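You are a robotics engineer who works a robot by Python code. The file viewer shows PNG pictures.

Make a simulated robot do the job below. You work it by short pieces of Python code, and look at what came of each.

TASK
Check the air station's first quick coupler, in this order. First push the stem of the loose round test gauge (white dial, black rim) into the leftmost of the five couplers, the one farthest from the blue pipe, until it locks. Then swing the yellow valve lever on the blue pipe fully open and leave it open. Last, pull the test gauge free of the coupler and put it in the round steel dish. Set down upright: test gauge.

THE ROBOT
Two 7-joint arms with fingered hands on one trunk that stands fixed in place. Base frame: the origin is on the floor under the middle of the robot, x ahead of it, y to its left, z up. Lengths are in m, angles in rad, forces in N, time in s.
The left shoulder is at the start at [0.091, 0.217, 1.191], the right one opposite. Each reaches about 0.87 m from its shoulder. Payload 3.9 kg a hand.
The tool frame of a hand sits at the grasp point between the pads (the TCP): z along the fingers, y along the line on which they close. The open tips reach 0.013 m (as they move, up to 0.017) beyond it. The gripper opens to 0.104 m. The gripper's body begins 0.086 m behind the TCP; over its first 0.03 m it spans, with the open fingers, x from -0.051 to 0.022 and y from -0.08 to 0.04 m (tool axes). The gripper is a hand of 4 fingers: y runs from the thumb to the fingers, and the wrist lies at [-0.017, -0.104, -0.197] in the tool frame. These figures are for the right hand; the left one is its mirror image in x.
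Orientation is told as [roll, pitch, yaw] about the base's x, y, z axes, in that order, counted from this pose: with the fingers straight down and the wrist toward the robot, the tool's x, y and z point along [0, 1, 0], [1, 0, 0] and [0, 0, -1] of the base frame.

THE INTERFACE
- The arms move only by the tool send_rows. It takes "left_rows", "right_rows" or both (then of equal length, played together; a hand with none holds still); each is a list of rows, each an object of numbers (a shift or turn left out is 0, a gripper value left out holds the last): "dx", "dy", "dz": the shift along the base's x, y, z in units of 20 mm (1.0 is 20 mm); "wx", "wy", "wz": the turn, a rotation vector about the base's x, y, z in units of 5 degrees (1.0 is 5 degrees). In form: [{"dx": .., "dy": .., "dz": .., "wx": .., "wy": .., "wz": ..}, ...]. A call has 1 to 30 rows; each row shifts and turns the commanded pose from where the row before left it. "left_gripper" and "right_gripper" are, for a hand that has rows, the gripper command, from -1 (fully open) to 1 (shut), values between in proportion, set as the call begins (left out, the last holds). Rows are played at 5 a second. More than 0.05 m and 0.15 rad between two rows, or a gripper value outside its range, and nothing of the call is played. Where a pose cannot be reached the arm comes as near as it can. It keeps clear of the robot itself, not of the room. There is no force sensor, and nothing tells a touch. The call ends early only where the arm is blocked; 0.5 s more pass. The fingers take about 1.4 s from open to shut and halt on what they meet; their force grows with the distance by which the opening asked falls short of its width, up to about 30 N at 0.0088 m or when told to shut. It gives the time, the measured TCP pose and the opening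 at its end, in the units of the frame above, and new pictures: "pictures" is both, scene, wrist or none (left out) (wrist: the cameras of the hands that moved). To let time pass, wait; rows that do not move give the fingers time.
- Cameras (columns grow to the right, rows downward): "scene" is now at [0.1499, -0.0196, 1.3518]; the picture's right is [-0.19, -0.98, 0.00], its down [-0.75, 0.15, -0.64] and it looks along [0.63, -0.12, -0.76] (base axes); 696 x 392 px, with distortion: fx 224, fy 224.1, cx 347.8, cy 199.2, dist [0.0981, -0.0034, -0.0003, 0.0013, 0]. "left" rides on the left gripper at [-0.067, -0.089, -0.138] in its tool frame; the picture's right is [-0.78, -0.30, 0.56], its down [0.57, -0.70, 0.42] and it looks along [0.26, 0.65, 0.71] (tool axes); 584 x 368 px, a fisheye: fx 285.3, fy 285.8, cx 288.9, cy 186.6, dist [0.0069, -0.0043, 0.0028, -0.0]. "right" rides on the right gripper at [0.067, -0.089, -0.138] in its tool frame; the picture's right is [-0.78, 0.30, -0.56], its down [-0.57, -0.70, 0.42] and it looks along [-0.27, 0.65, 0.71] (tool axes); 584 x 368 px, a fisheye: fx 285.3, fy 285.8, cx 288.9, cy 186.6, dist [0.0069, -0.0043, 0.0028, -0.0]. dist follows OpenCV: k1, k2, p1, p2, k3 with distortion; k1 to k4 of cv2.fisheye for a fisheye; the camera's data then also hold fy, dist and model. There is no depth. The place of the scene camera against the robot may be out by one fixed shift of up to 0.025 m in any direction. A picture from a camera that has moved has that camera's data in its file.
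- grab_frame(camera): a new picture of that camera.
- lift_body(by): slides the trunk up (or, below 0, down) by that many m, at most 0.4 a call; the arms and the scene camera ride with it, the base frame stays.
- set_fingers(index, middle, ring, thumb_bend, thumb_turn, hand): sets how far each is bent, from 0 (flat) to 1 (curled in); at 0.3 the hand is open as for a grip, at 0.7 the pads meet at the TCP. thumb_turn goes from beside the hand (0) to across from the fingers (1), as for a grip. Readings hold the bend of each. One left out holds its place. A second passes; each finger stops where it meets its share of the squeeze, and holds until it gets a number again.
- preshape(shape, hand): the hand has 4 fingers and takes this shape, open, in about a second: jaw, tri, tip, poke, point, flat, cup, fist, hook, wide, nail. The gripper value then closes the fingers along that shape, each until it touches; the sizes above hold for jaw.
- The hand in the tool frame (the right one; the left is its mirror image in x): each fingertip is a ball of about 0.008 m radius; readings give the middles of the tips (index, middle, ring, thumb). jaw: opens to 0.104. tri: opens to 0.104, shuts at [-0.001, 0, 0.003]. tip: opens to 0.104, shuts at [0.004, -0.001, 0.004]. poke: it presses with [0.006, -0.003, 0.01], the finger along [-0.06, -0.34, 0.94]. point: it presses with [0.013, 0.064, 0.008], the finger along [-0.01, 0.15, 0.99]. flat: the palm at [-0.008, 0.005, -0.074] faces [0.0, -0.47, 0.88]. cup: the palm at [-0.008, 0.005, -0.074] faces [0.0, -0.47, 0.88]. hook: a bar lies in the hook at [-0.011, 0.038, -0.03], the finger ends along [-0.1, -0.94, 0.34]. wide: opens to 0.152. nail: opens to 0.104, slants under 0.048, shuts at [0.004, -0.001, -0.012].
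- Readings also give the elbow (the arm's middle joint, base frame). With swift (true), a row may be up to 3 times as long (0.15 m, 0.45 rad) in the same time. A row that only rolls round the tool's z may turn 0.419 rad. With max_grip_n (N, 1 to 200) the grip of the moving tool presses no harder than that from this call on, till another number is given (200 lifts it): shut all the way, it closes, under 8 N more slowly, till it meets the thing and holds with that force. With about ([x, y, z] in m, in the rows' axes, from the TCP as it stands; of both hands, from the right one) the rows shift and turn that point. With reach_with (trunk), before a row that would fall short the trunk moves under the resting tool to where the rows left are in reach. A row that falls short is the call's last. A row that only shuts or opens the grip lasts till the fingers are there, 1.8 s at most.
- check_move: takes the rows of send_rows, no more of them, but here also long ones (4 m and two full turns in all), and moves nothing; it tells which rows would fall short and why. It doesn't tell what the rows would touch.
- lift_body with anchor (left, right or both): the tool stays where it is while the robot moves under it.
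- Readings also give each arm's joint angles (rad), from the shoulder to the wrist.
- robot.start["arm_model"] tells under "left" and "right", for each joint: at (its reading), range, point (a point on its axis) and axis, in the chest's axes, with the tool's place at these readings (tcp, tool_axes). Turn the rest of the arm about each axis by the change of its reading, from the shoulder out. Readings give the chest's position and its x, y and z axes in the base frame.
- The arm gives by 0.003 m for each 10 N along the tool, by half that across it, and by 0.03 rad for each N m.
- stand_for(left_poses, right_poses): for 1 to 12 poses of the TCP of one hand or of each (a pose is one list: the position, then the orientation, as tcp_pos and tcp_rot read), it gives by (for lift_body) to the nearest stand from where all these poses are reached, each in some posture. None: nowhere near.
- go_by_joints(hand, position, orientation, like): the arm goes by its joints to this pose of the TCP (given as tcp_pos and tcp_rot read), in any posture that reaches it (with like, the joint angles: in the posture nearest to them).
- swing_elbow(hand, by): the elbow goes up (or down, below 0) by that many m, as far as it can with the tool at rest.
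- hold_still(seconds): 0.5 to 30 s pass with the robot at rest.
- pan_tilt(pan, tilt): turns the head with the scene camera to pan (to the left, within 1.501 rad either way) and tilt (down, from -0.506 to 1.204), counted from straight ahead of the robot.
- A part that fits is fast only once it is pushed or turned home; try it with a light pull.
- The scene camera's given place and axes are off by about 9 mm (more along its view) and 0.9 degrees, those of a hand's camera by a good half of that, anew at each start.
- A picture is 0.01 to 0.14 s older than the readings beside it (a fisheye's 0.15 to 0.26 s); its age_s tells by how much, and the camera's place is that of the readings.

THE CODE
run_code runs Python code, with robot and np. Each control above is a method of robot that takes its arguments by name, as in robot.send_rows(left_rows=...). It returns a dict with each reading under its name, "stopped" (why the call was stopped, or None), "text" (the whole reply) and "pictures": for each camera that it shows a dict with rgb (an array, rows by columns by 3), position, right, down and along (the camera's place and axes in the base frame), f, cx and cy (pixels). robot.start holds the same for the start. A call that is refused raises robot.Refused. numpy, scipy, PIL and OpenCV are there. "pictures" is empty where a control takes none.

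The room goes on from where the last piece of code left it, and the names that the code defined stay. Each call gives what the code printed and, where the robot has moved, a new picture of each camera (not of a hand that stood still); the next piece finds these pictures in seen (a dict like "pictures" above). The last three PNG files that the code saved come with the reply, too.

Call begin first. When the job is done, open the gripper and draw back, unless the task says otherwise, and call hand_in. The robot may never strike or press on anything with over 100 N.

Request:
begin()

```text
The code runs in /workdir/runs/start0.
time: 0.0
left_tcp_pos: [0.6192, 0.0926, 1.1989]
left_tcp_rot: [-0.001, 0.0, -0.001]
left_width: 0.1038
left_shape: jaw
left_bend: [0.3, 0.3, 0.3, 0.3, 0.98]
left_fingertips: [[-0.0116, 0.0587, 0.0031], [0.0108, 0.0599, 0.0036], [0.0351, 0.0593, 0.0003], [0.0, -0.0604, 0.002]]
left_joint angles: [1.545, 0.942, -0.812, 1.435, -1.948, 1.627, -2.409]
left_elbow: [0.3373, 0.3621, 1.2482]
right_tcp_pos: [0.4552, -0.4293, 1.1972]
right_tcp_rot: [0.001, 0.0, 0.0]
right_width: 0.1035
right_shape: jaw
right_bend: [0.3, 0.3, 0.3, 0.3, 0.98]
right_fingertips: [[0.0128, 0.0589, 0.0022], [-0.0107, 0.0596, 0.0039], [-0.0345, 0.0591, 0.0003], [-0.0007, -0.06, 0.001]]
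right_joint angles: [0.888, 2.393, -0.63, 2.121, 2.147, -0.976, 0.271]
right_elbow: [0.0008, -0.4403, 1.3528]
trunk travel left (down, up): [-0.625, 0.315]
chest position: [-0.0004, 0.0009, 1.1723]
chest axes: [[1.0, -0.0002, -0.0002], [0.0002, 1.0, 0.0001], [0.0002, -0.0001, 1.0]]
head pan, tilt: [-0.194, 0.869]
at 0 s; pictures: scene, right, left
```

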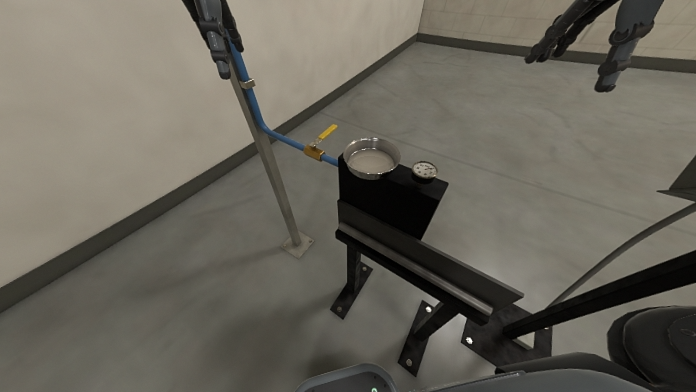

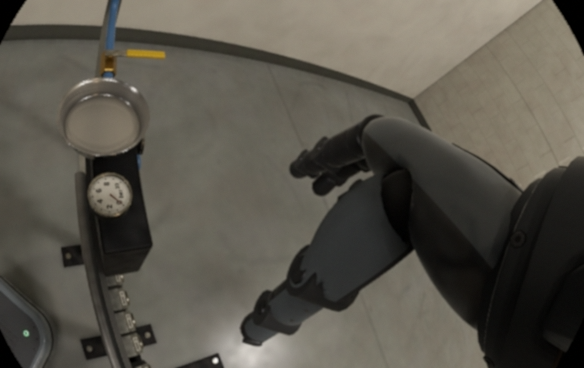

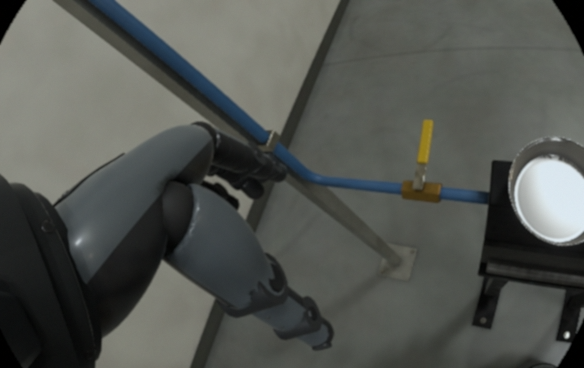

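```python
import numpy as np, cv2
from PIL import Image
print(robot.start.keys())
for k,v in robot.start['pictures'].items():
    print(k, {a:(b if a!='rgb' else b.shape) for a,b in v.items()})
print(robot.start['arm_model'])
def up(im,name,s=2,box=None):
    if box is not None:
        im=im[box[1]:box[3],box[0]:box[2]]
    Image.fromarray(im).resize((int(im.shape[1]*s),int(im.shape[0]*s)),Image.BICUBIC).save(name)
P=robot.start['pictures']
up(P['scene']['rgb'],'a.png',4,(260,100,560,380))
up(P['right']['rgb'],'b.png',3,(0,0,300,368))
up(P['left']['rgb'],'c.png',3,(284,60,584,368))
```

```text
dict_keys(['stopped', 'text', 'time', 'left_tcp_pos', 'left_tcp_rot', 'left_width', 'left_shape', 'left_bend', 'left_fingertips', 'left_joint angles', 'left_elbow', 'right_tcp_pos', 'right_tcp_rot', 'right_width', 'right_shape', 'right_bend', 'right_fingertips', 'right_joint angles', 'right_elbow', 'trunk travel left (down, up)', 'chest position', 'chest axes', 'head pan, tilt', 'pictures', 'arm_model'])
scene {'position': array([ 0.1499, -0.0196,  1.3518]), 'right': array([-0.1922, -0.9813,  0.    ]), 'down': array([-0.7501,  0.147 , -0.6448]), 'along': array([ 0.6328, -0.1239, -0.7643]), 'f': 224.0, 'cx': 347.8, 'cy': 199.2, 'fy': 224.1, 'dist': array([ 0.0981, -0.0034, -0.0003,  0.0013,  0.    ]), 'model': 'radial', 'age_s': 0.038, 'rgb': (392, 696, 3)}
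right {'position': array([ 0.3664, -0.3603,  1.3323]), 'right': array([ 0.2954, -0.7762,  0.557 ]), 'down': array([-0.7009, -0.5723, -0.4257]), 'along': array([ 0.6492, -0.2647, -0.7131]), 'f': 285.3, 'cx': 288.9, 'cy': 186.6, 'fy': 285.8, 'dist': array([ 0.0069, -0.0043,  0.0028, -0.    ]), 'model': 'fisheye', 'age_s': 0.233, 'rgb': (368, 584, 3)}
left {'position': array([0.5296, 0.0243, 1.3383]), 'right': array([-0.2957, -0.7765, -0.5564]), 'down': array([-0.7015,  0.5719, -0.4253]), 'along': array([ 0.6485,  0.2646, -0.7138]), 'f': 285.3, 'cx': 288.9, 'cy': 186.6, 'fy': 285.8, 'dist': array([ 0.0069, -0.0043,  0.0028, -0.    ]), 'model': 'fisheye', 'age_s': 0.222, 'rgb': (368, 584, 3)}
{'left': {'at': [1.54427, 0.94335, -0.81175, 1.43379, -1.94744, 1.62734, -2.40821], 'range': [[-1.15192, 2.96706], [-0.40143, 2.56563], [-2.56563, 2.56563], [0.03491, 2.51327], [-2.86234, 2.86234], [-2.00713, 2.00713], [-3.00197, 3.00197]], 'point': [[0.0698, 0.1536, 0.0001], [0.0903, 0.2172, 0.0192], [0.1597, 0.2675, 0.0328], [0.3351, 0.3623, 0.0787], [0.4178, 0.3096, 0.1351], [0.5142, 0.109, 0.2243], [0.5473, 0.109, 0.1803]], 'axis': [[0.0, -0.9554, -0.2954], [0.0264, -0.2953, 0.955], [-0.7998, -0.5793, -0.1571], [0.3936, -0.3086, -0.866], [-0.5582, 0.6682, -0.4918], [0.5345, 0.743, 0.4028], [-0.602, 0.0001, 0.7985]], 'slides': [False, False, False, False, False, False, False], 'tcp': [0.6187, 0.0921, 0.0277], 'tool_axes': [[0.0, 1.0, -0.0002], [1.0, 0.0, 0.0002], [0.0002, -0.0002, -1.0]]}, 'right': {'at': [0.88855, 2.39267, -0.63006, 2.1204, 2.14623, -0.97512, 0.27122], 'range': [[-1.15192, 2.96706], [-0.40143, 2.56563], [-2.56563, 2.56563], [0.03491, 2.51327], [-2.86234, 2.86234], [-2.00713, 2.00713], [-3.00197, 3.00197]], 'point': [[0.0698, -0.1535, 0.0001], [0.0857, -0.2207, 0.0074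], [0.0522, -0.2845, 0.0556], [0.0008, -0.439, 0.1795], [0.1114, -0.4365, 0.203], [0.3504, -0.4444, 0.2204], [0.3835, -0.4444, 0.1764]], 'axis': [[0.0, -0.9553, 0.2956], [-0.6304, -0.2294, -0.7416], [-0.387, -0.7352, 0.5565], [-0.1722, 0.6505, 0.7397], [0.9746, 0.2217, 0.0319], [0.2139, -0.9635, 0.1613], [0.6019, -0.0001, -0.7986]], 'slides': [False, False, False, False, False, False, False], 'tcp': [0.4549, -0.4276, 0.0238], 'tool_axes': [[0.0001, 1.0, 0.0], [1.0, -0.0001, 0.0001], [0.0001, 0.0, -1.0]]}}
at 0 s; pictures: a.png, b.png, c.png
```

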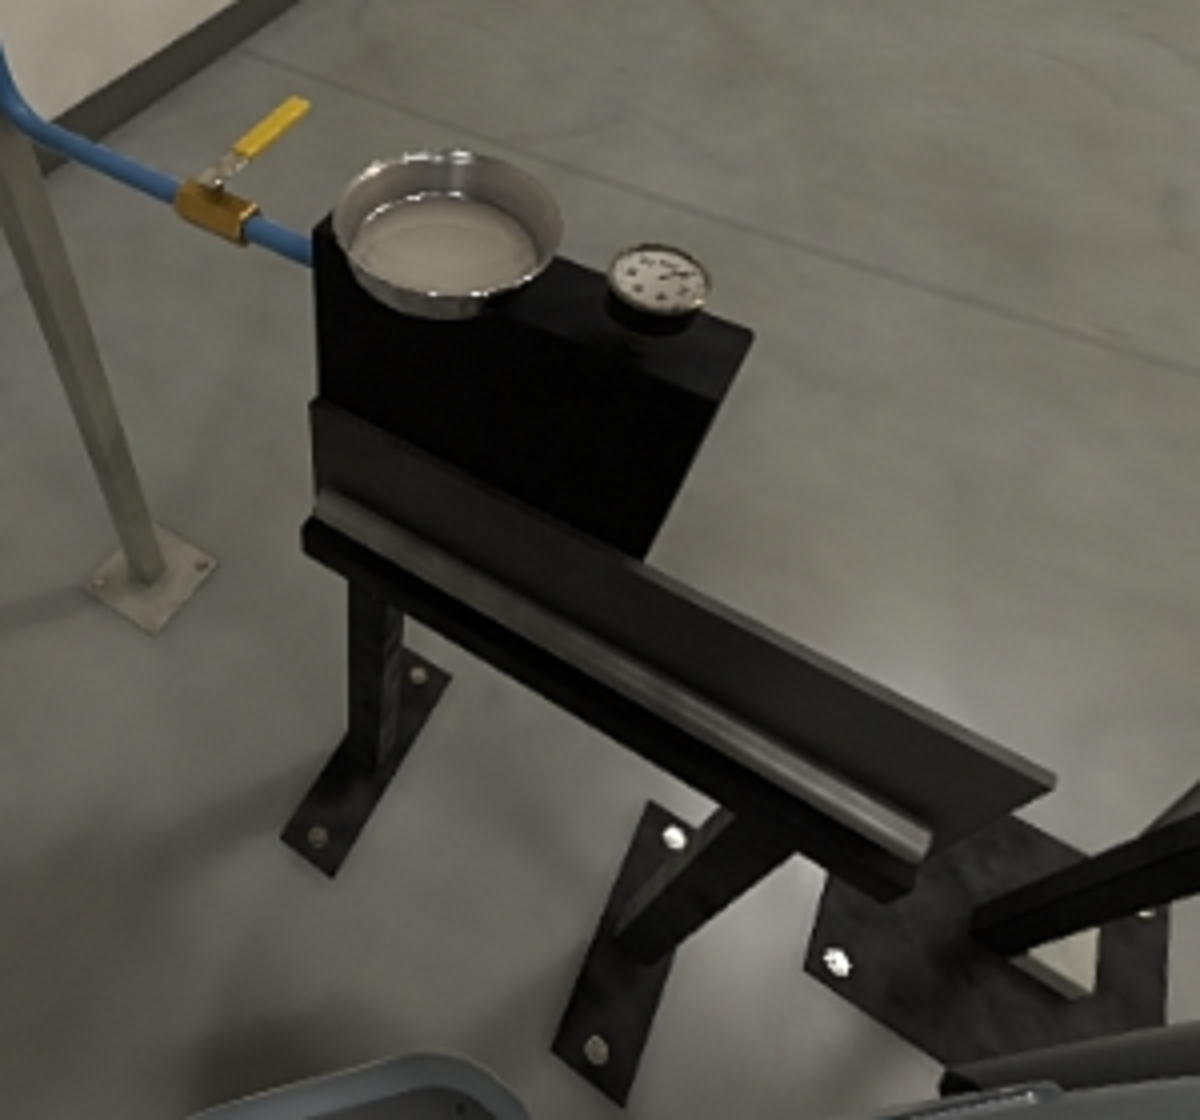

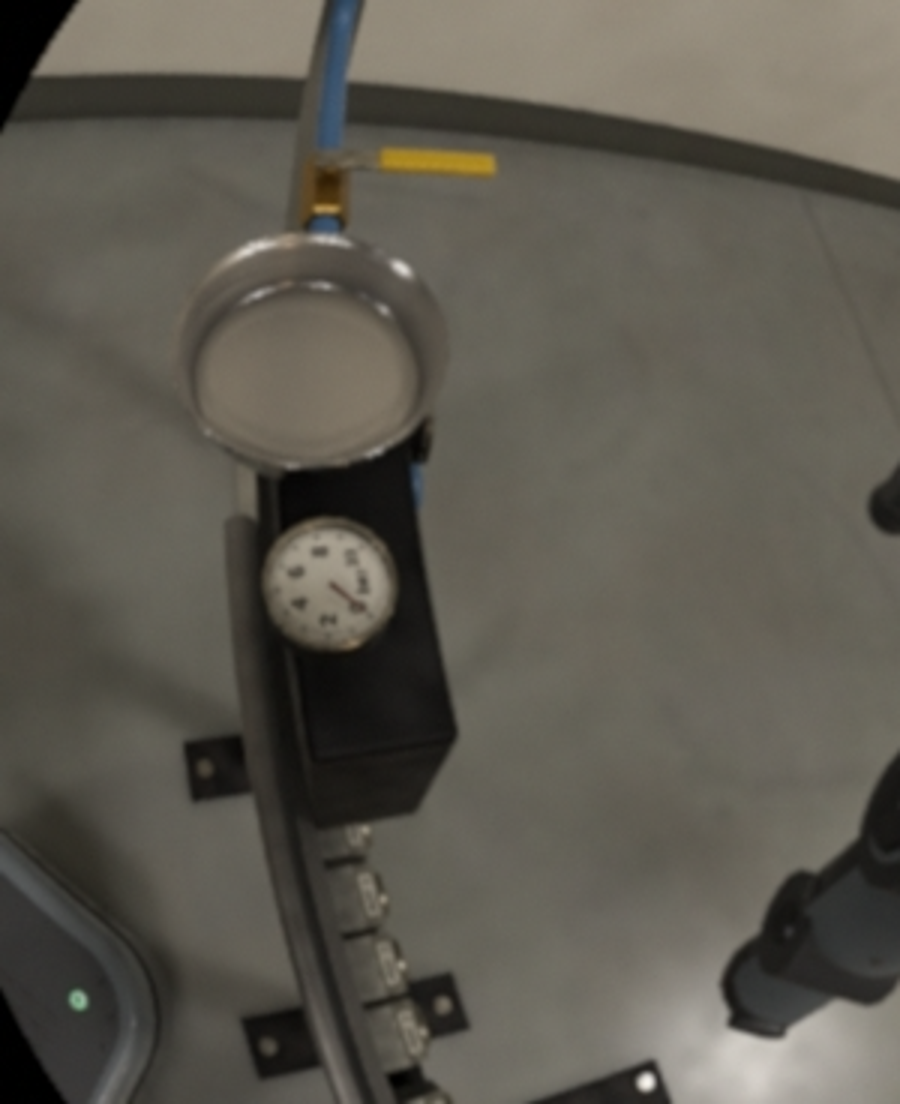

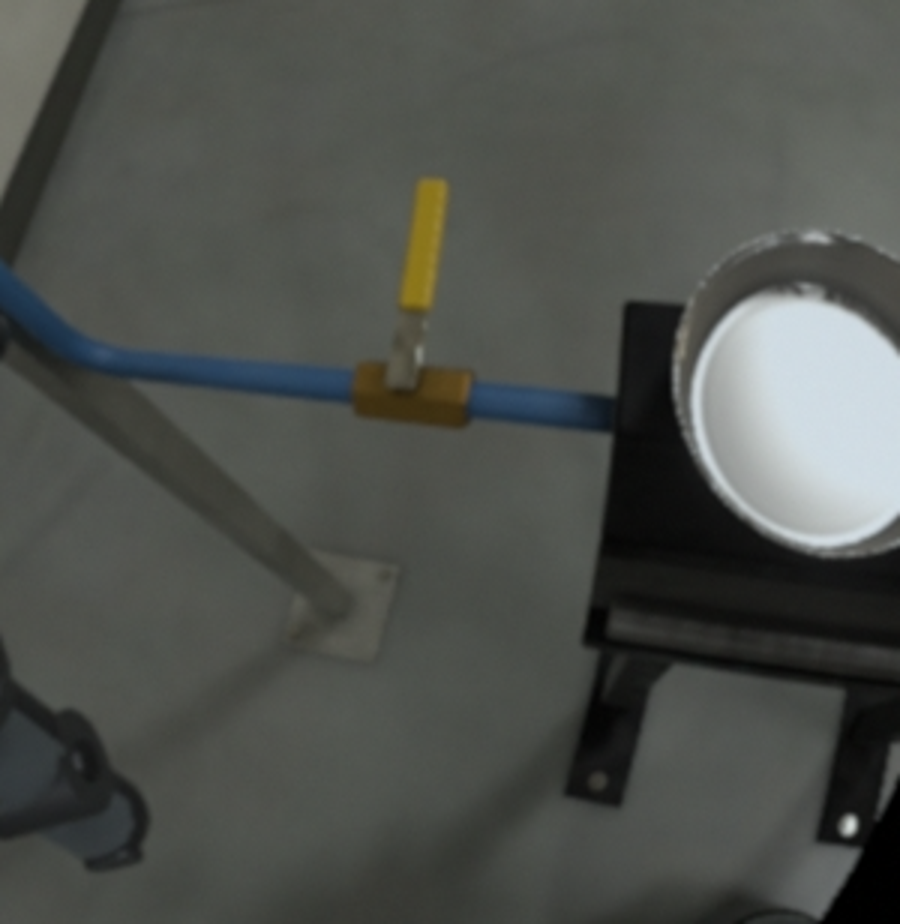

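```python
from scipy.spatial.transform import Rotation as Rot
def ray(c,u,v):
    K=np.array([[c['f'],0,c['cx']],[0,c.get('fy',c['f']),c['cy']],[0,0,1.]])
    p=np.array([[[u,v]]],dtype=np.float64)
    if c['model']=='fisheye':
        x=(u-c['cx'])/c['f']; y=(v-c['cy'])/c['fy']
        td=np.hypot(x,y); t=td; k=c['dist']
        for i in range(20):
            t=td/(1+k[0]*t**2+k[1]*t**4+k[2]*t**6+k[3]*t**8)
        d=np.array([x/td*np.sin(t),y/td*np.sin(t),np.cos(t)]) if td>1e-9 else np.array([0,0,1.])
    else:
        q=cv2.undistortPointsIter(p,K,np.array(c['dist'],float),None,None,(3,100,1e-9))[0,0]
        d=np.array([q[0],q[1],1.])
    w=d[0]*np.array(c['right'])+d[1]*np.array(c['down'])+d[2]*np.array(c['along'])
    return np.array(c['position'],float),w/np.linalg.norm(w)
def proj(c,X):
    X=np.atleast_2d(np.array(X,float))-c['position']
    d=np.stack([X@c['right'],X@c['down'],X@c['along']],1)
    k=c['dist']
    if c['model']=='fisheye':
        r=np.hypot(d[:,0],d[:,1]); t=np.arctan2(r,d[:,2])
        td=t*(1+k[0]*t**2+k[1]*t**4+k[2]*t**6+k[3]*t**8)
        x=d[:,0]/np.maximum(r,1e-9)*td; y=d[:,1]/np.maximum(r,1e-9)*td
    else:
        a=d[:,0]/d[:,2]; b=d[:,1]/d[:,2]; r2=a*a+b*b
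        s=1+k[0]*r2+k[1]*r2**2+k[4]*r2**3
        x=a*s+2*k[2]*a*b+k[3]*(r2+2*a*a); y=b*s+k[2]*(r2+2*b*b)+2*k[3]*a*b
    o=np.stack([c['cx']+c['f']*x,c['cy']+c['fy']*y],1)
    return o[0] if len(o)==1 else o
def tri(obs):
    A=np.zeros((3,3));b=np.zeros(3);rs=[]
    for c,u,v in obs:
        o,d=ray(c,u,v);M=np.eye(3)-np.outer(d,d);A+=M;b+=M@o;rs.append((o,d))
    X=np.linalg.solve(A,b)
    return X,[round(float(np.linalg.norm(np.cross(X-o,d))),4) for o,d in rs]
def onz(c,u,v,z):
    o,d=ray(c,u,v);return o+d*(z-o[2])/d[2]
np.set_printoptions(precision=4,suppress=True)
S,Rr,L=P['scene'],P['right'],P['left']
print('gauge',tri([(S,260+659/4,100+279/4),(Rr,331/3,583/3)]))
print('lever tip',tri([(S,260+301/4,100+103/4),(Rr,495/3,164/3),(L,284+433/3,60+181/3)]))
print('lever yellow start',tri([(S,260+241/4,100+152/4),(Rr,381/3,160/3),(L,284+416/3,60+308/3)]))
print('valve pivot',tri([(S,260+212/4,100+180/4),(Rr,328/3,160/3),(L,284+403/3,60+378/3)]))
print('dish',tri([(S,260+448/4,100+225/4),(Rr,312/3,350/3)]))
print('box corner',tri([(S,260+752/4,100+331/4),(Rr,456/3,737/3)]))
print('box corner2',tri([(S,260+718/4,100+400/4),(Rr,315/3,760/3)]))
print('post foot',tri([(S,260+150/4,100+580/4),(L,284+340/3,60+607/3)]))
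for p,t in [(-0.9,0.8),(-0.7,0.2),(0.3,0.3)]:
    r=robot.pan_tilt(pan=p,tilt=t)
    up(r['pictures']['scene']['rgb'],f'p{p}.png',1.6)
```

```text
gauge (array([ 0.4969, -0.2731,  0.9903]), [0.0053, 0.0053])
lever tip (array([ 0.8513, -0.118 ,  0.9084]), [0.0066, 0.0036, 0.0041])
lever yellow start (array([ 0.7869, -0.0568,  0.9079]), [0.0072, 0.0047, 0.004])
valve pivot (array([ 0.7585, -0.028 ,  0.9044]), [0.0064, 0.0048, 0.0052])
dish (array([ 0.597 , -0.1755,  0.9656]), [0.0055, 0.0055])
box corner (array([ 0.4935, -0.3509,  0.9335]), [0.0073, 0.0073])
box corner2 (array([ 0.4435, -0.3029,  0.9363]), [0.0062, 0.0062])
post foot (array([ 0.9422,  0.166 , -0.0021]), [0.0029, 0.0029])
at 5 s; pictures: scene, p-0.9.png, p-0.7.png, p0.3.png
```

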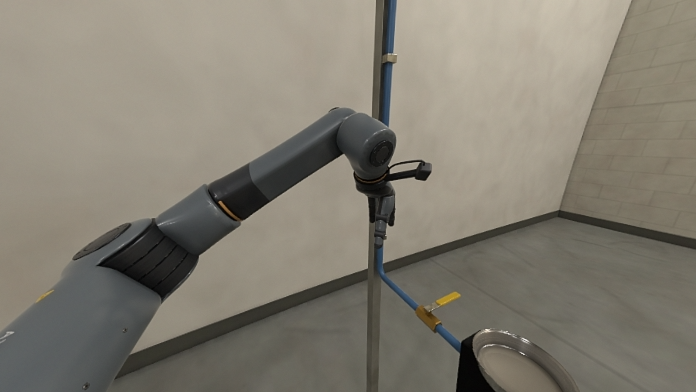

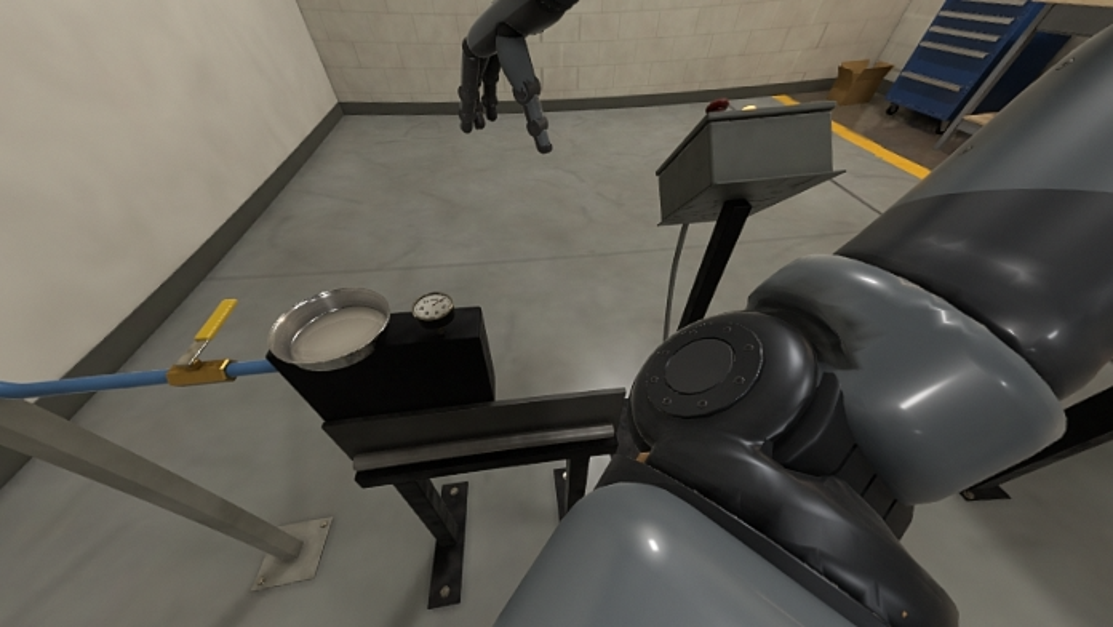

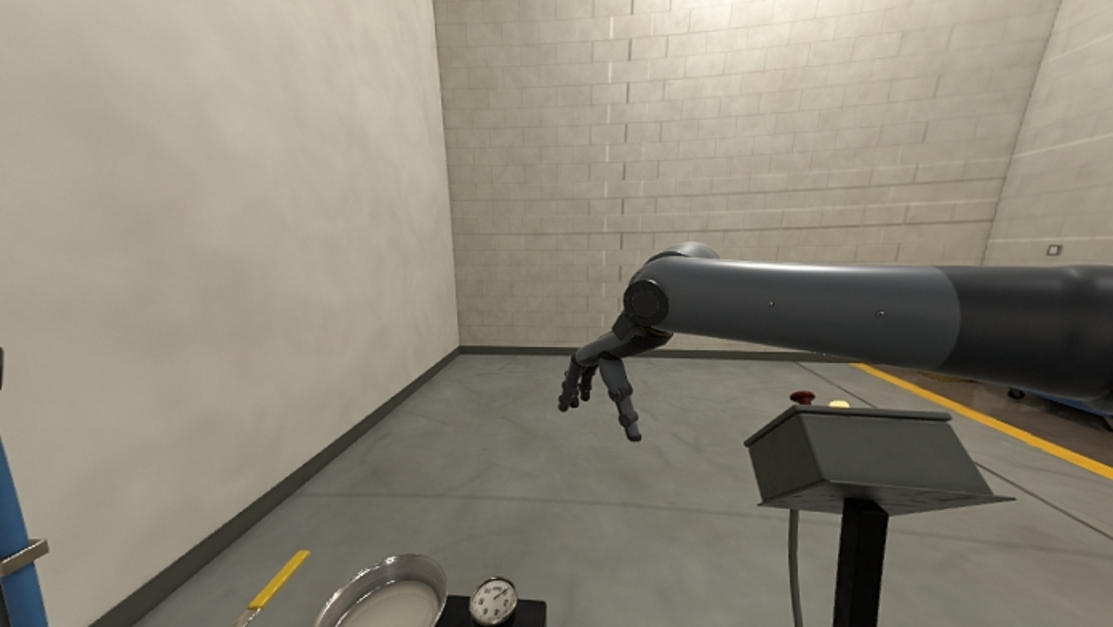

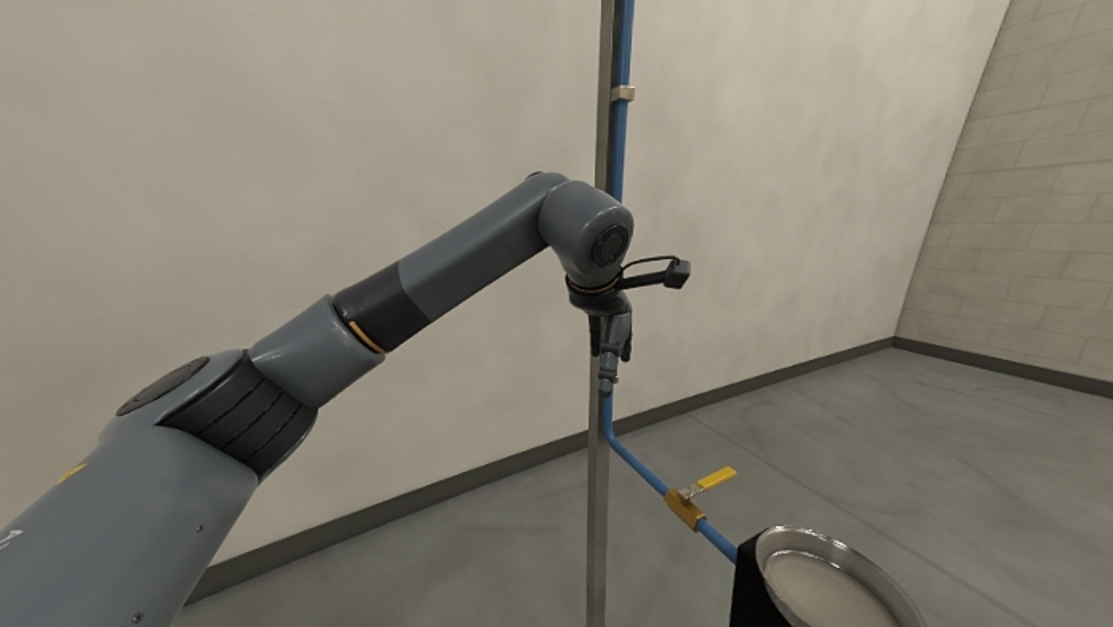

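```python
print('console post foot',onz(S,260+1000/4,100+925/4,0))
print('leg feet',onz(S,260+370/4,100+755/4,0),onz(S,260+635/4,100+950/4,0))
R0=np.array([[0,1,0],[1,0,0],[0,0,-1.]]).T
def rpy2R(r): return Rot.from_euler('xyz',r).as_matrix()@R0
def R2rpy(R): return Rot.from_matrix(R@R0.T).as_euler('xyz')
last=dict(robot.start)
cmd={h:(np.array(last[h+'_tcp_pos'],float),rpy2R(last[h+'_tcp_rot'])) for h in('left','right')}
def upd(r):
    for k,v in r.items():
        if k!='pictures': last[k]=v
    return r
def pose(h): return np.array(last[h+'_tcp_pos'],float),rpy2R(last[h+'_tcp_rot'])
def mkrows(p0,R0_,p1,R1,step=0.03,ang=0.1,n=None):
    dp=np.array(p1)-p0; rv=Rot.from_matrix(R1@R0_.T).as_rotvec()
    if n is None: n=max(1,int(np.ceil(max(np.linalg.norm(dp)/step,np.linalg.norm(rv)/ang))))
    d=dp/n/0.02; w=np.degrees(rv)/n/5
    return [dict(dx=float(d[0]),dy=float(d[1]),dz=float(d[2]),wx=float(w[0]),wy=float(w[1]),wz=float(w[2])) for _ in range(n)]
def chk(h,p1,R1,**k):
    p0,Rr0=pose(h)
    rows=mkrows(p0,Rr0,p1,R1,n=10)
    r=robot.check_move(**{h+'_rows':rows}); return r['text']
print(chk('right',[0.55,-0.5,1.15],rpy2R([0,0,-0.8])))
r=upd(robot.pan_tilt(pan=-0.6,tilt=0.85)); S2=r['pictures']['scene']
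print(r['text'])
```

```text
console post foot [ 0.2605 -0.8708  0.    ]
leg feet [ 0.5927 -0.1339  0.    ] [ 0.3041 -0.414   0.    ]
every row is in reach
right fingertips at the last pose, as now bent (base frame): [[0.6, -0.533, 1.146], [0.584, -0.549, 1.145], [0.566, -0.565, 1.149], [0.508, -0.456, 1.148]]
time: 6.1
left_tcp_pos: [0.6192, 0.0927, 1.199]
left_tcp_rot: [-0.001, 0.0, -0.001]
left_width: 0.1038
left_shape: jaw
left_bend: [0.3, 0.3, 0.3, 0.3, 0.98]
left_fingertips: [[-0.0116, 0.0587, 0.0031], [0.0108, 0.0599, 0.0036], [0.0351, 0.0593, 0.0003], [0.0, -0.0604, 0.002]]
left_joint angles: [1.545, 0.942, -0.812, 1.435, -1.948, 1.627, -2.409]
left_elbow: [0.3373, 0.3621, 1.2482]
right_tcp_pos: [0.4553, -0.4292, 1.1972]
right_tcp_rot: [0.001, 0.0, 0.0]
right_width: 0.1035
right_shape: jaw
right_bend: [0.3, 0.3, 0.3, 0.3, 0.98]
right_fingertips: [[0.0128, 0.0589, 0.0022], [-0.0107, 0.0596, 0.0039], [-0.0345, 0.0591, 0.0003], [-0.0007, -0.06, 0.001]]
right_joint angles: [0.888, 2.393, -0.63, 2.121, 2.147, -0.976, 0.271]
right_elbow: [0.0008, -0.4403, 1.3528]
trunk travel left (down, up): [-0.625, 0.315]
chest position: [-0.0004, 0.0009, 1.1723]
chest axes: [[1.0, 0.0, -0.0002], [0.0, 1.0, 0.0001], [0.0002, -0.0001, 1.0]]
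head pan, tilt: [-0.599, 0.85]
at 6 s; pictures: scene
```

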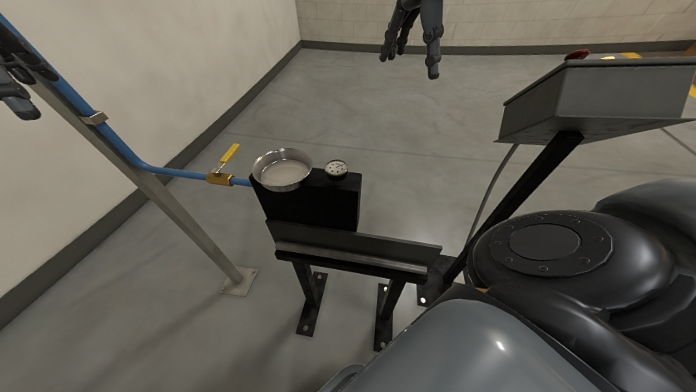

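```python
o,d=ray(S2,570,138); t=(np.array([0.26,-0.87])-o[:2])@d[:2]/(d[:2]@d[:2]); print(o+t*d)
for uv in[(497,142),(551,117),(503,104),(566,63),(680,115)]:
    print(uv,[onz(S2,*uv,z) for z in (0.95,1.0,1.05,1.1,1.15)])
def move(h,p1,R1=None,step=0.03,ang=0.1,pics=None,grip=None,n=None,hold=0,frm=None,**kw):
    p0,Ra=cmd[h] if frm is None else frm
    if R1 is None: R1=Ra
    p1=np.array(p1,float)
    rows=mkrows(p0,Ra,p1,R1,step,ang,n)+[dict(dx=0.)]*hold
    r=None
    while rows:
        part,rows=rows[:30],rows[30:]
        a={h+'_rows':part}
        if grip is not None: a[h+'_gripper']=grip
        if pics and not rows: a['pictures']=pics
        r=upd(robot.send_rows(**a,**kw))
        if r['stopped']:
            print('STOPPED',r['stopped']); cmd[h]=pose(h); return r
    cmd[h]=(p1,R1)
    p,R=pose(h)
    print(h,'at',p,'rpy',R2rpy(R),'err mm',np.round((p-p1)*1000,1),'deg',np.round(np.degrees(Rot.from_matrix(R@R1.T).as_rotvec()),2),'w',last[h+'_width'],'q',last[h+'_joint angles'],'elb',last[h+'_elbow'])
    return r
def grab(c):
    r=robot.grab_frame(camera=c)
    return r['pictures'][c] if 'pictures' in r else r
r=move('right',[0.52,-0.56,1.19],rpy2R([0,0,0.0]),pics='both')
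R2=r['pictures']['right']; up(R2['rgb'],'a.png',2.5)
```

```text
[ 0.2585 -0.8702  0.9667]
(497, 142) [array([ 0.3658, -0.7412,  0.95  ]), array([ 0.3372, -0.6566,  1.    ]), array([ 0.3087, -0.572 ,  1.05  ]), array([ 0.2802, -0.4874,  1.1   ]), array([ 0.2516, -0.4028,  1.15  ])]
(551, 117) [array([ 0.3512, -0.9816,  0.95  ]), array([ 0.3245, -0.8672,  1.    ]), array([ 0.2977, -0.7528,  1.05  ]), array([ 0.271 , -0.6385,  1.1   ]), array([ 0.2443, -0.5241,  1.15  ])]
(503, 104) [array([ 0.4874, -0.9542,  0.95  ]), array([ 0.4438, -0.8432,  1.    ]), array([ 0.4002, -0.7322,  1.05  ]), array([ 0.3566, -0.6213,  1.1   ]), array([ 0.313 , -0.5103,  1.15  ])]
(566, 63) [array([ 0.5393, -1.4398,  0.95  ]), array([ 0.4893, -1.2687,  1.    ]), array([ 0.4393, -1.0975,  1.05  ]), array([ 0.3892, -0.9264,  1.1   ]), array([ 0.3392, -0.7553,  1.15  ])]
(680, 115) [array([ 0.1555, -1.2266,  0.95  ]), array([ 0.153 , -1.0818,  1.    ]), array([ 0.1505, -0.9371,  1.05  ]), array([ 0.148 , -0.7924,  1.1   ]), array([ 0.1455, -0.6477,  1.15  ])]
right at [ 0.5209 -0.5601  1.188 ] rpy [ 0.004  0.001 -0.001] err mm [ 0.9 -0.1 -2. ] deg [ 0.23  0.06 -0.06] w 0.1035 q [0.813, 1.993, -0.588, 1.567, 1.969, -1.168, 0.0] elb [0.0881, -0.4873, 1.2937]
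at 8 s; pictures: scene, right, a.png
```

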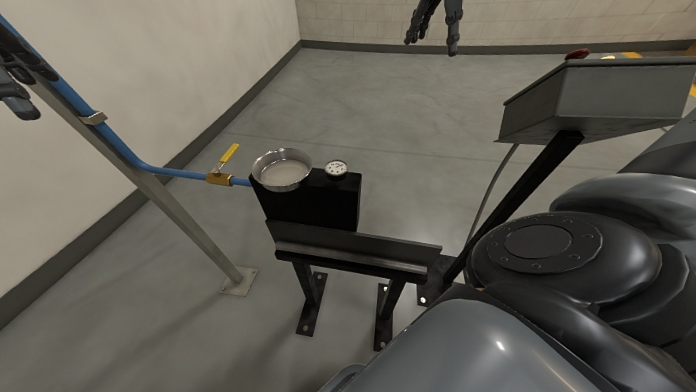

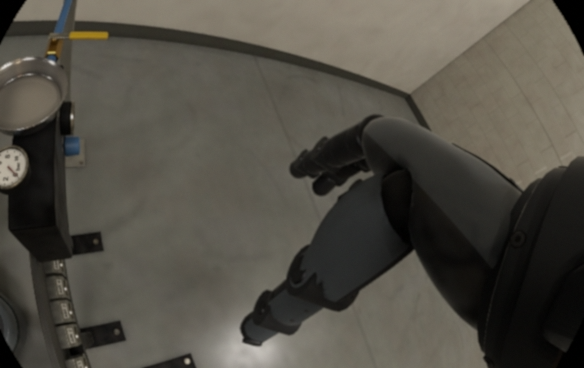

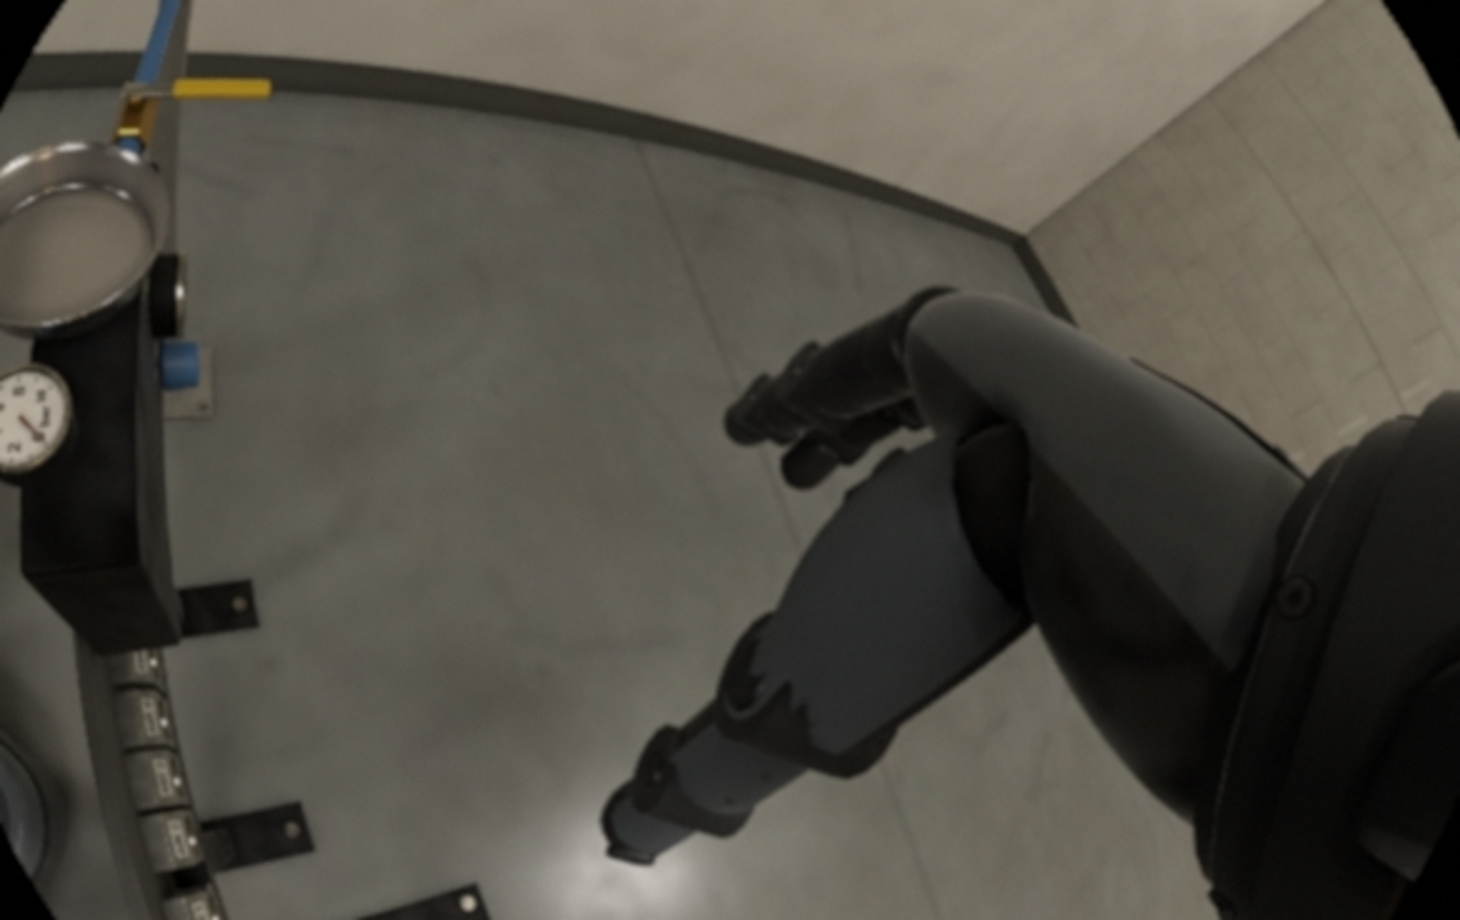

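```python
def Rz(a): return Rot.from_rotvec([0,0,np.radians(a)]).as_matrix()
def Ry(a): return Rot.from_rotvec([0,np.radians(a),0]).as_matrix()
def Rx(a): return Rot.from_rotvec([np.radians(a),0,0]).as_matrix()
def ori(yaw,pitch=0,roll=0): return Rz(yaw)@Ry(pitch)@Rx(roll)@R0
print(chk('right',[0.43,-0.52,1.08],ori(-45,35)))
print(chk('right',[0.43,-0.52,1.08],ori(-45,25)))
print(chk('right',[0.43,-0.52,1.08],ori(-90,25)))
print(chk('right',[0.43,-0.52,1.08],ori(0,35)))
```

```text
every row is in reach
right fingertips at the last pose, as now bent (base frame): [[0.471, -0.543, 1.045], [0.455, -0.559, 1.043], [0.439, -0.578, 1.047], [0.394, -0.483, 1.114]]
every row is in reach
right fingertips at the last pose, as now bent (base frame): [[0.475, -0.547, 1.053], [0.459, -0.563, 1.052], [0.443, -0.581, 1.056], [0.39, -0.479, 1.105]]
every row is in reach
right fingertips at the last pose, as now bent (base frame): [[0.441, -0.57, 1.053], [0.418, -0.571, 1.052], [0.394, -0.573, 1.056], [0.429, -0.463, 1.105]]
every row is in reach
right fingertips at the last pose, as now bent (base frame): [[0.476, -0.506, 1.045], [0.476, -0.529, 1.043], [0.478, -0.553, 1.047], [0.379, -0.518, 1.114]]
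at 8 s; pictures: scene
```

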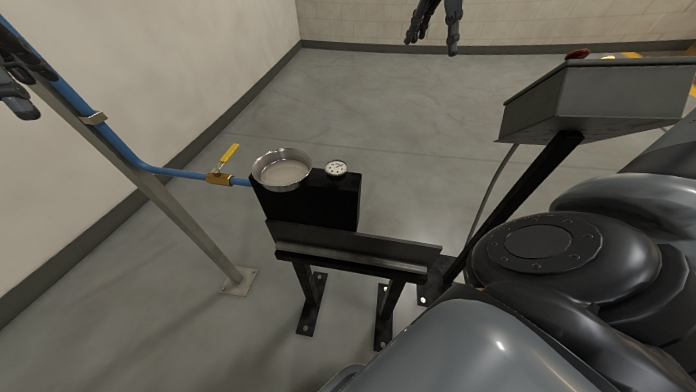

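```python
r=move('right',[0.43,-0.52,1.08],ori(-45,35),pics='both',hold=2)
R3=grab('right'); up(R3['rgb'],'a.png',2.5)
```

```text
right at [ 0.4295 -0.5173  1.0791] rpy [-0.001  0.615 -0.784] err mm [-0.5  2.7 -0.9] deg [0.13 0.2  0.11] w 0.1035 q [0.668, 1.991, -0.637, 1.726, 1.943, -1.546, 0.869] elb [0.0914, -0.489, 1.2885]
at 10 s; pictures: scene, right, a.png
```

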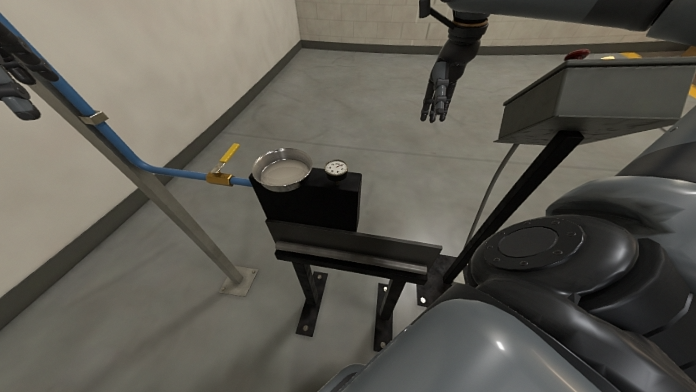

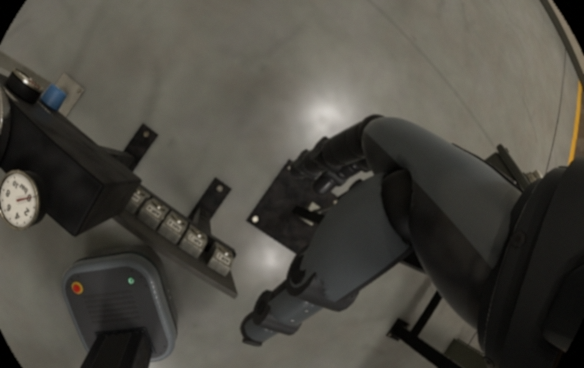

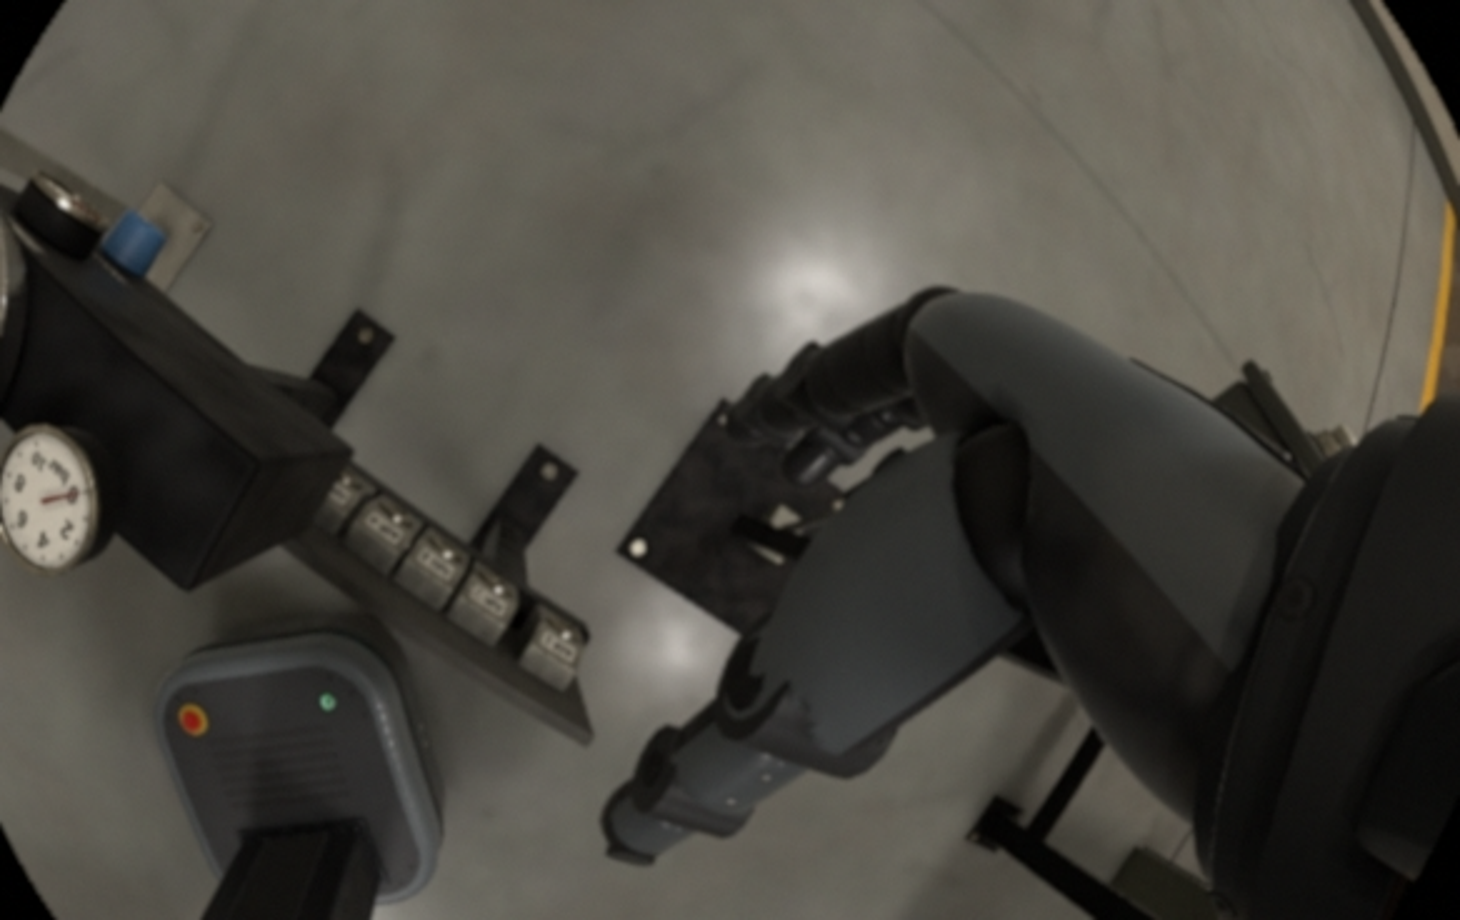

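```python
up(R3['rgb'],'a.png',7,(110,165,250,305))
print('c1',tri([(R3,567/2.5,635/2.5),(R2,207/2.5,903/2.5)]))
print('c2',tri([(R3,498/2.5,590/2.5),(R2,189/2.5,837/2.5)]))
print('c3',tri([(R3,448/2.5,554/2.5),(R2,176/2.5,778/2.5)]))
print('c4',tri([(R3,398/2.5,518/2.5),(R2,165/2.5,719/2.5)]))
print('rail corner',tri([(R3,592/2.5,742/2.5),(S,260+1055/4,100+780/4)]))
print('gauge',tri([(R3,45/2.5,498/2.5),(Rr,331/3,583/3),(R2,20/2.5,418/2.5)]))
print('box c',tri([(R3,260/2.5,460/2.5),(Rr,456/3,737/3),(R2,138/2.5,567/2.5)]))
print('box c2',tri([(R3,190/2.5,590/2.5),(Rr,315/3,760/3),(R2,22/2.5,573/2.5)]))
print('box bottom',tri([(R3,353/2.5,452/2.5),(R2,180/2.5,640/2.5)]))
print('console corner',tri([(R3,1250/2.5,365/2.5),(S2,503,104)]),tri([(R3,1250/2.5,365/2.5),(S2,497,142)]))
```

```text
c1 (array([ 0.338 , -0.4813,  0.7778]), [0.0016, 0.0016])
c2 (array([ 0.3651, -0.4416,  0.7196]), [0.0016, 0.0016])
c3 (array([ 0.3995, -0.4117,  0.7279]), [0.0018, 0.0018])
c4 (array([ 0.4328, -0.384 ,  0.7448]), [0.0019, 0.0019])
rail corner (array([ 0.2557, -0.479 ,  0.7624]), [0.0072, 0.0072])
gauge (array([ 0.4918, -0.2774,  0.9881]), [0.0026, 0.0018, 0.0026])
box c (array([ 0.4888, -0.3563,  0.9227]), [0.0023, 0.0021, 0.003])
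box c2 (array([ 0.439 , -0.3072,  0.9294]), [0.0031, 0.0018, 0.0029])
box bottom (array([ 0.4826, -0.378 ,  0.8206]), [0.0017, 0.0017])
console corner (array([ 0.4595, -0.8905,  0.9851]), [0.0061, 0.0061]) (array([ 0.4499, -1.0226,  0.848 ]), [0.0554, 0.0554])
at 10 s; pictures: a.png
```

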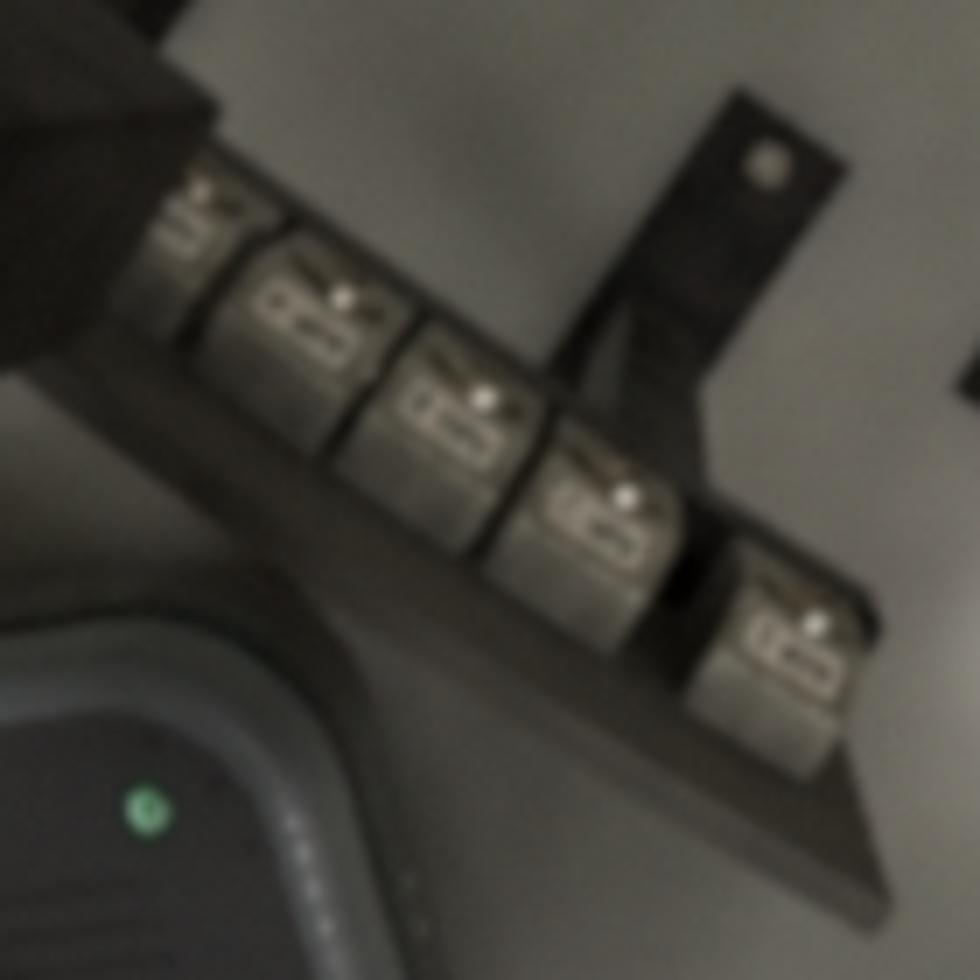

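```python
O=np.array([0.4888,-0.3563,0]); TH=45.0
U=np.array([np.cos(np.radians(TH)),np.sin(np.radians(TH)),0]); N=np.array([U[1],-U[0],0]); Z=np.array([0,0,1.])
def W(u,n,z): return O+u*U+n*N+z*Z
def st(p): p=np.array(p)-O; return np.array([p@U,p@N,p[2]])
print(st(pose('right')[0]), st(R3['position']))
for p,o in [(W(-0.17,0.05,0.9),ori(-45,50)),(W(-0.17,0.08,0.85),ori(-45,60)),(W(-0.17,0.08,0.8),ori(-45,75)),(W(-0.17,0.08,0.75),ori(-45,90))]:
    print(chk('right',p,o))
# own arm model
AM=robot.start['arm_model']
def fk(h,q,chest=None):
    m=AM[h]; R=np.eye(3); t=np.zeros(3); pts=[]; axs=[]
    for i in range(7):
        a=R@np.array(m['axis'][i]); p=R@np.array(m['point'][i])+t
        pts.append(p); axs.append(a)
        Ri=Rot.from_rotvec(a/np.linalg.norm(a)*(q[i]-m['at'][i])).as_matrix()
        t=Ri@(t-p)+p; R=Ri@R
    c=np.array(last['chest position'] if chest is None else chest)
    return R@np.array(m['tcp'])+t+c, R@np.array(m['tool_axes']).T, np.array(pts)+c, np.array(axs)
p,R,pts,ax=fk('right',last['right_joint angles']); print(p,R2rpy(R),pts)
```

```text
[-0.1558  0.0719  1.0791] [-0.0885  0.0788  1.242 ]
every row is in reach
right fingertips at the last pose, as now bent (base frame): [[0.438, -0.53, 0.853], [0.421, -0.546, 0.852], [0.407, -0.565, 0.854], [0.376, -0.485, 0.945]]
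every row is in reach
right fingertips at the last pose, as now bent (base frame): [[0.454, -0.545, 0.797], [0.437, -0.561, 0.796], [0.423, -0.58, 0.798], [0.404, -0.512, 0.901]]
right hand would fall short: row 10 (row 10: the arm is stretched; short by 0.024 m and 0.052 rad; the last pose is in reach with the trunk moved by -0.1 m; with reach_with the robot looks for a place from which the rows are in reach)
right fingertips at the last pose, as now bent (base frame): [[0.443, -0.535, 0.742], [0.427, -0.55, 0.741], [0.412, -0.57, 0.742], [0.414, -0.522, 0.858]]
right hand would fall short: row 8, 9, 10 (row 8: the arm is stretched; short by 0.03 m and 0.087 rad; no clear posture reaches the last pose from here; with reach_with the robot looks for a place from which the rows are in reach)
right fingertips at the last pose, as now bent (base frame): [[0.433, -0.524, 0.691], [0.416, -0.539, 0.69], [0.401, -0.559, 0.69], [0.425, -0.533, 0.81]]
[ 0.4292 -0.5169  1.0793] [-0.0023  0.6142 -0.7848] [[ 0.0693 -0.1525  1.1724]
 [ 0.082  -0.2206  1.1767]
 [ 0.0756 -0.3005  1.2098]
 [ 0.0902 -0.4886  1.2891]
 [ 0.2013 -0.5067  1.2999]
 [ 0.4374 -0.5483  1.3002]
 [ 0.4385 -0.5495  1.2452]]
at 10 s; pictures: scene
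```

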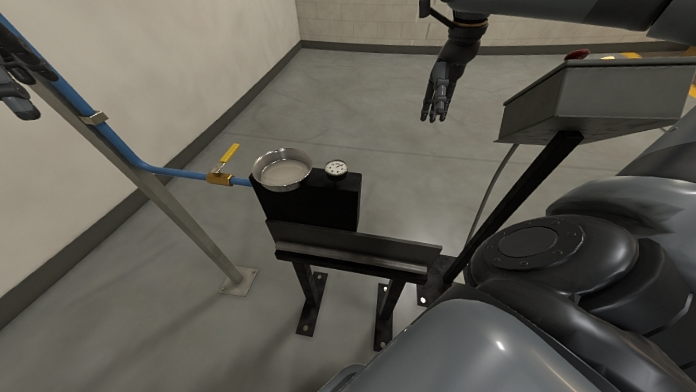

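```python
r=move('right',W(-0.17,0.05,0.9),ori(-45,50),pics='both',hold=2)
R4=grab('right'); up(R4['rgb'],'a.png',2.5)
```

```text
right at [ 0.4044 -0.5081  0.8982] rpy [ 0.004  0.875 -0.778] err mm [ 0.5  3.8 -1.8] deg [ 0.2  -0.01  0.25] w 0.1038 q [0.494, 1.735, -0.798, 1.614, 1.918, -1.405, 0.791] elb [0.1285, -0.5052, 1.2166]
at 12 s; pictures: scene, right, a.png
```

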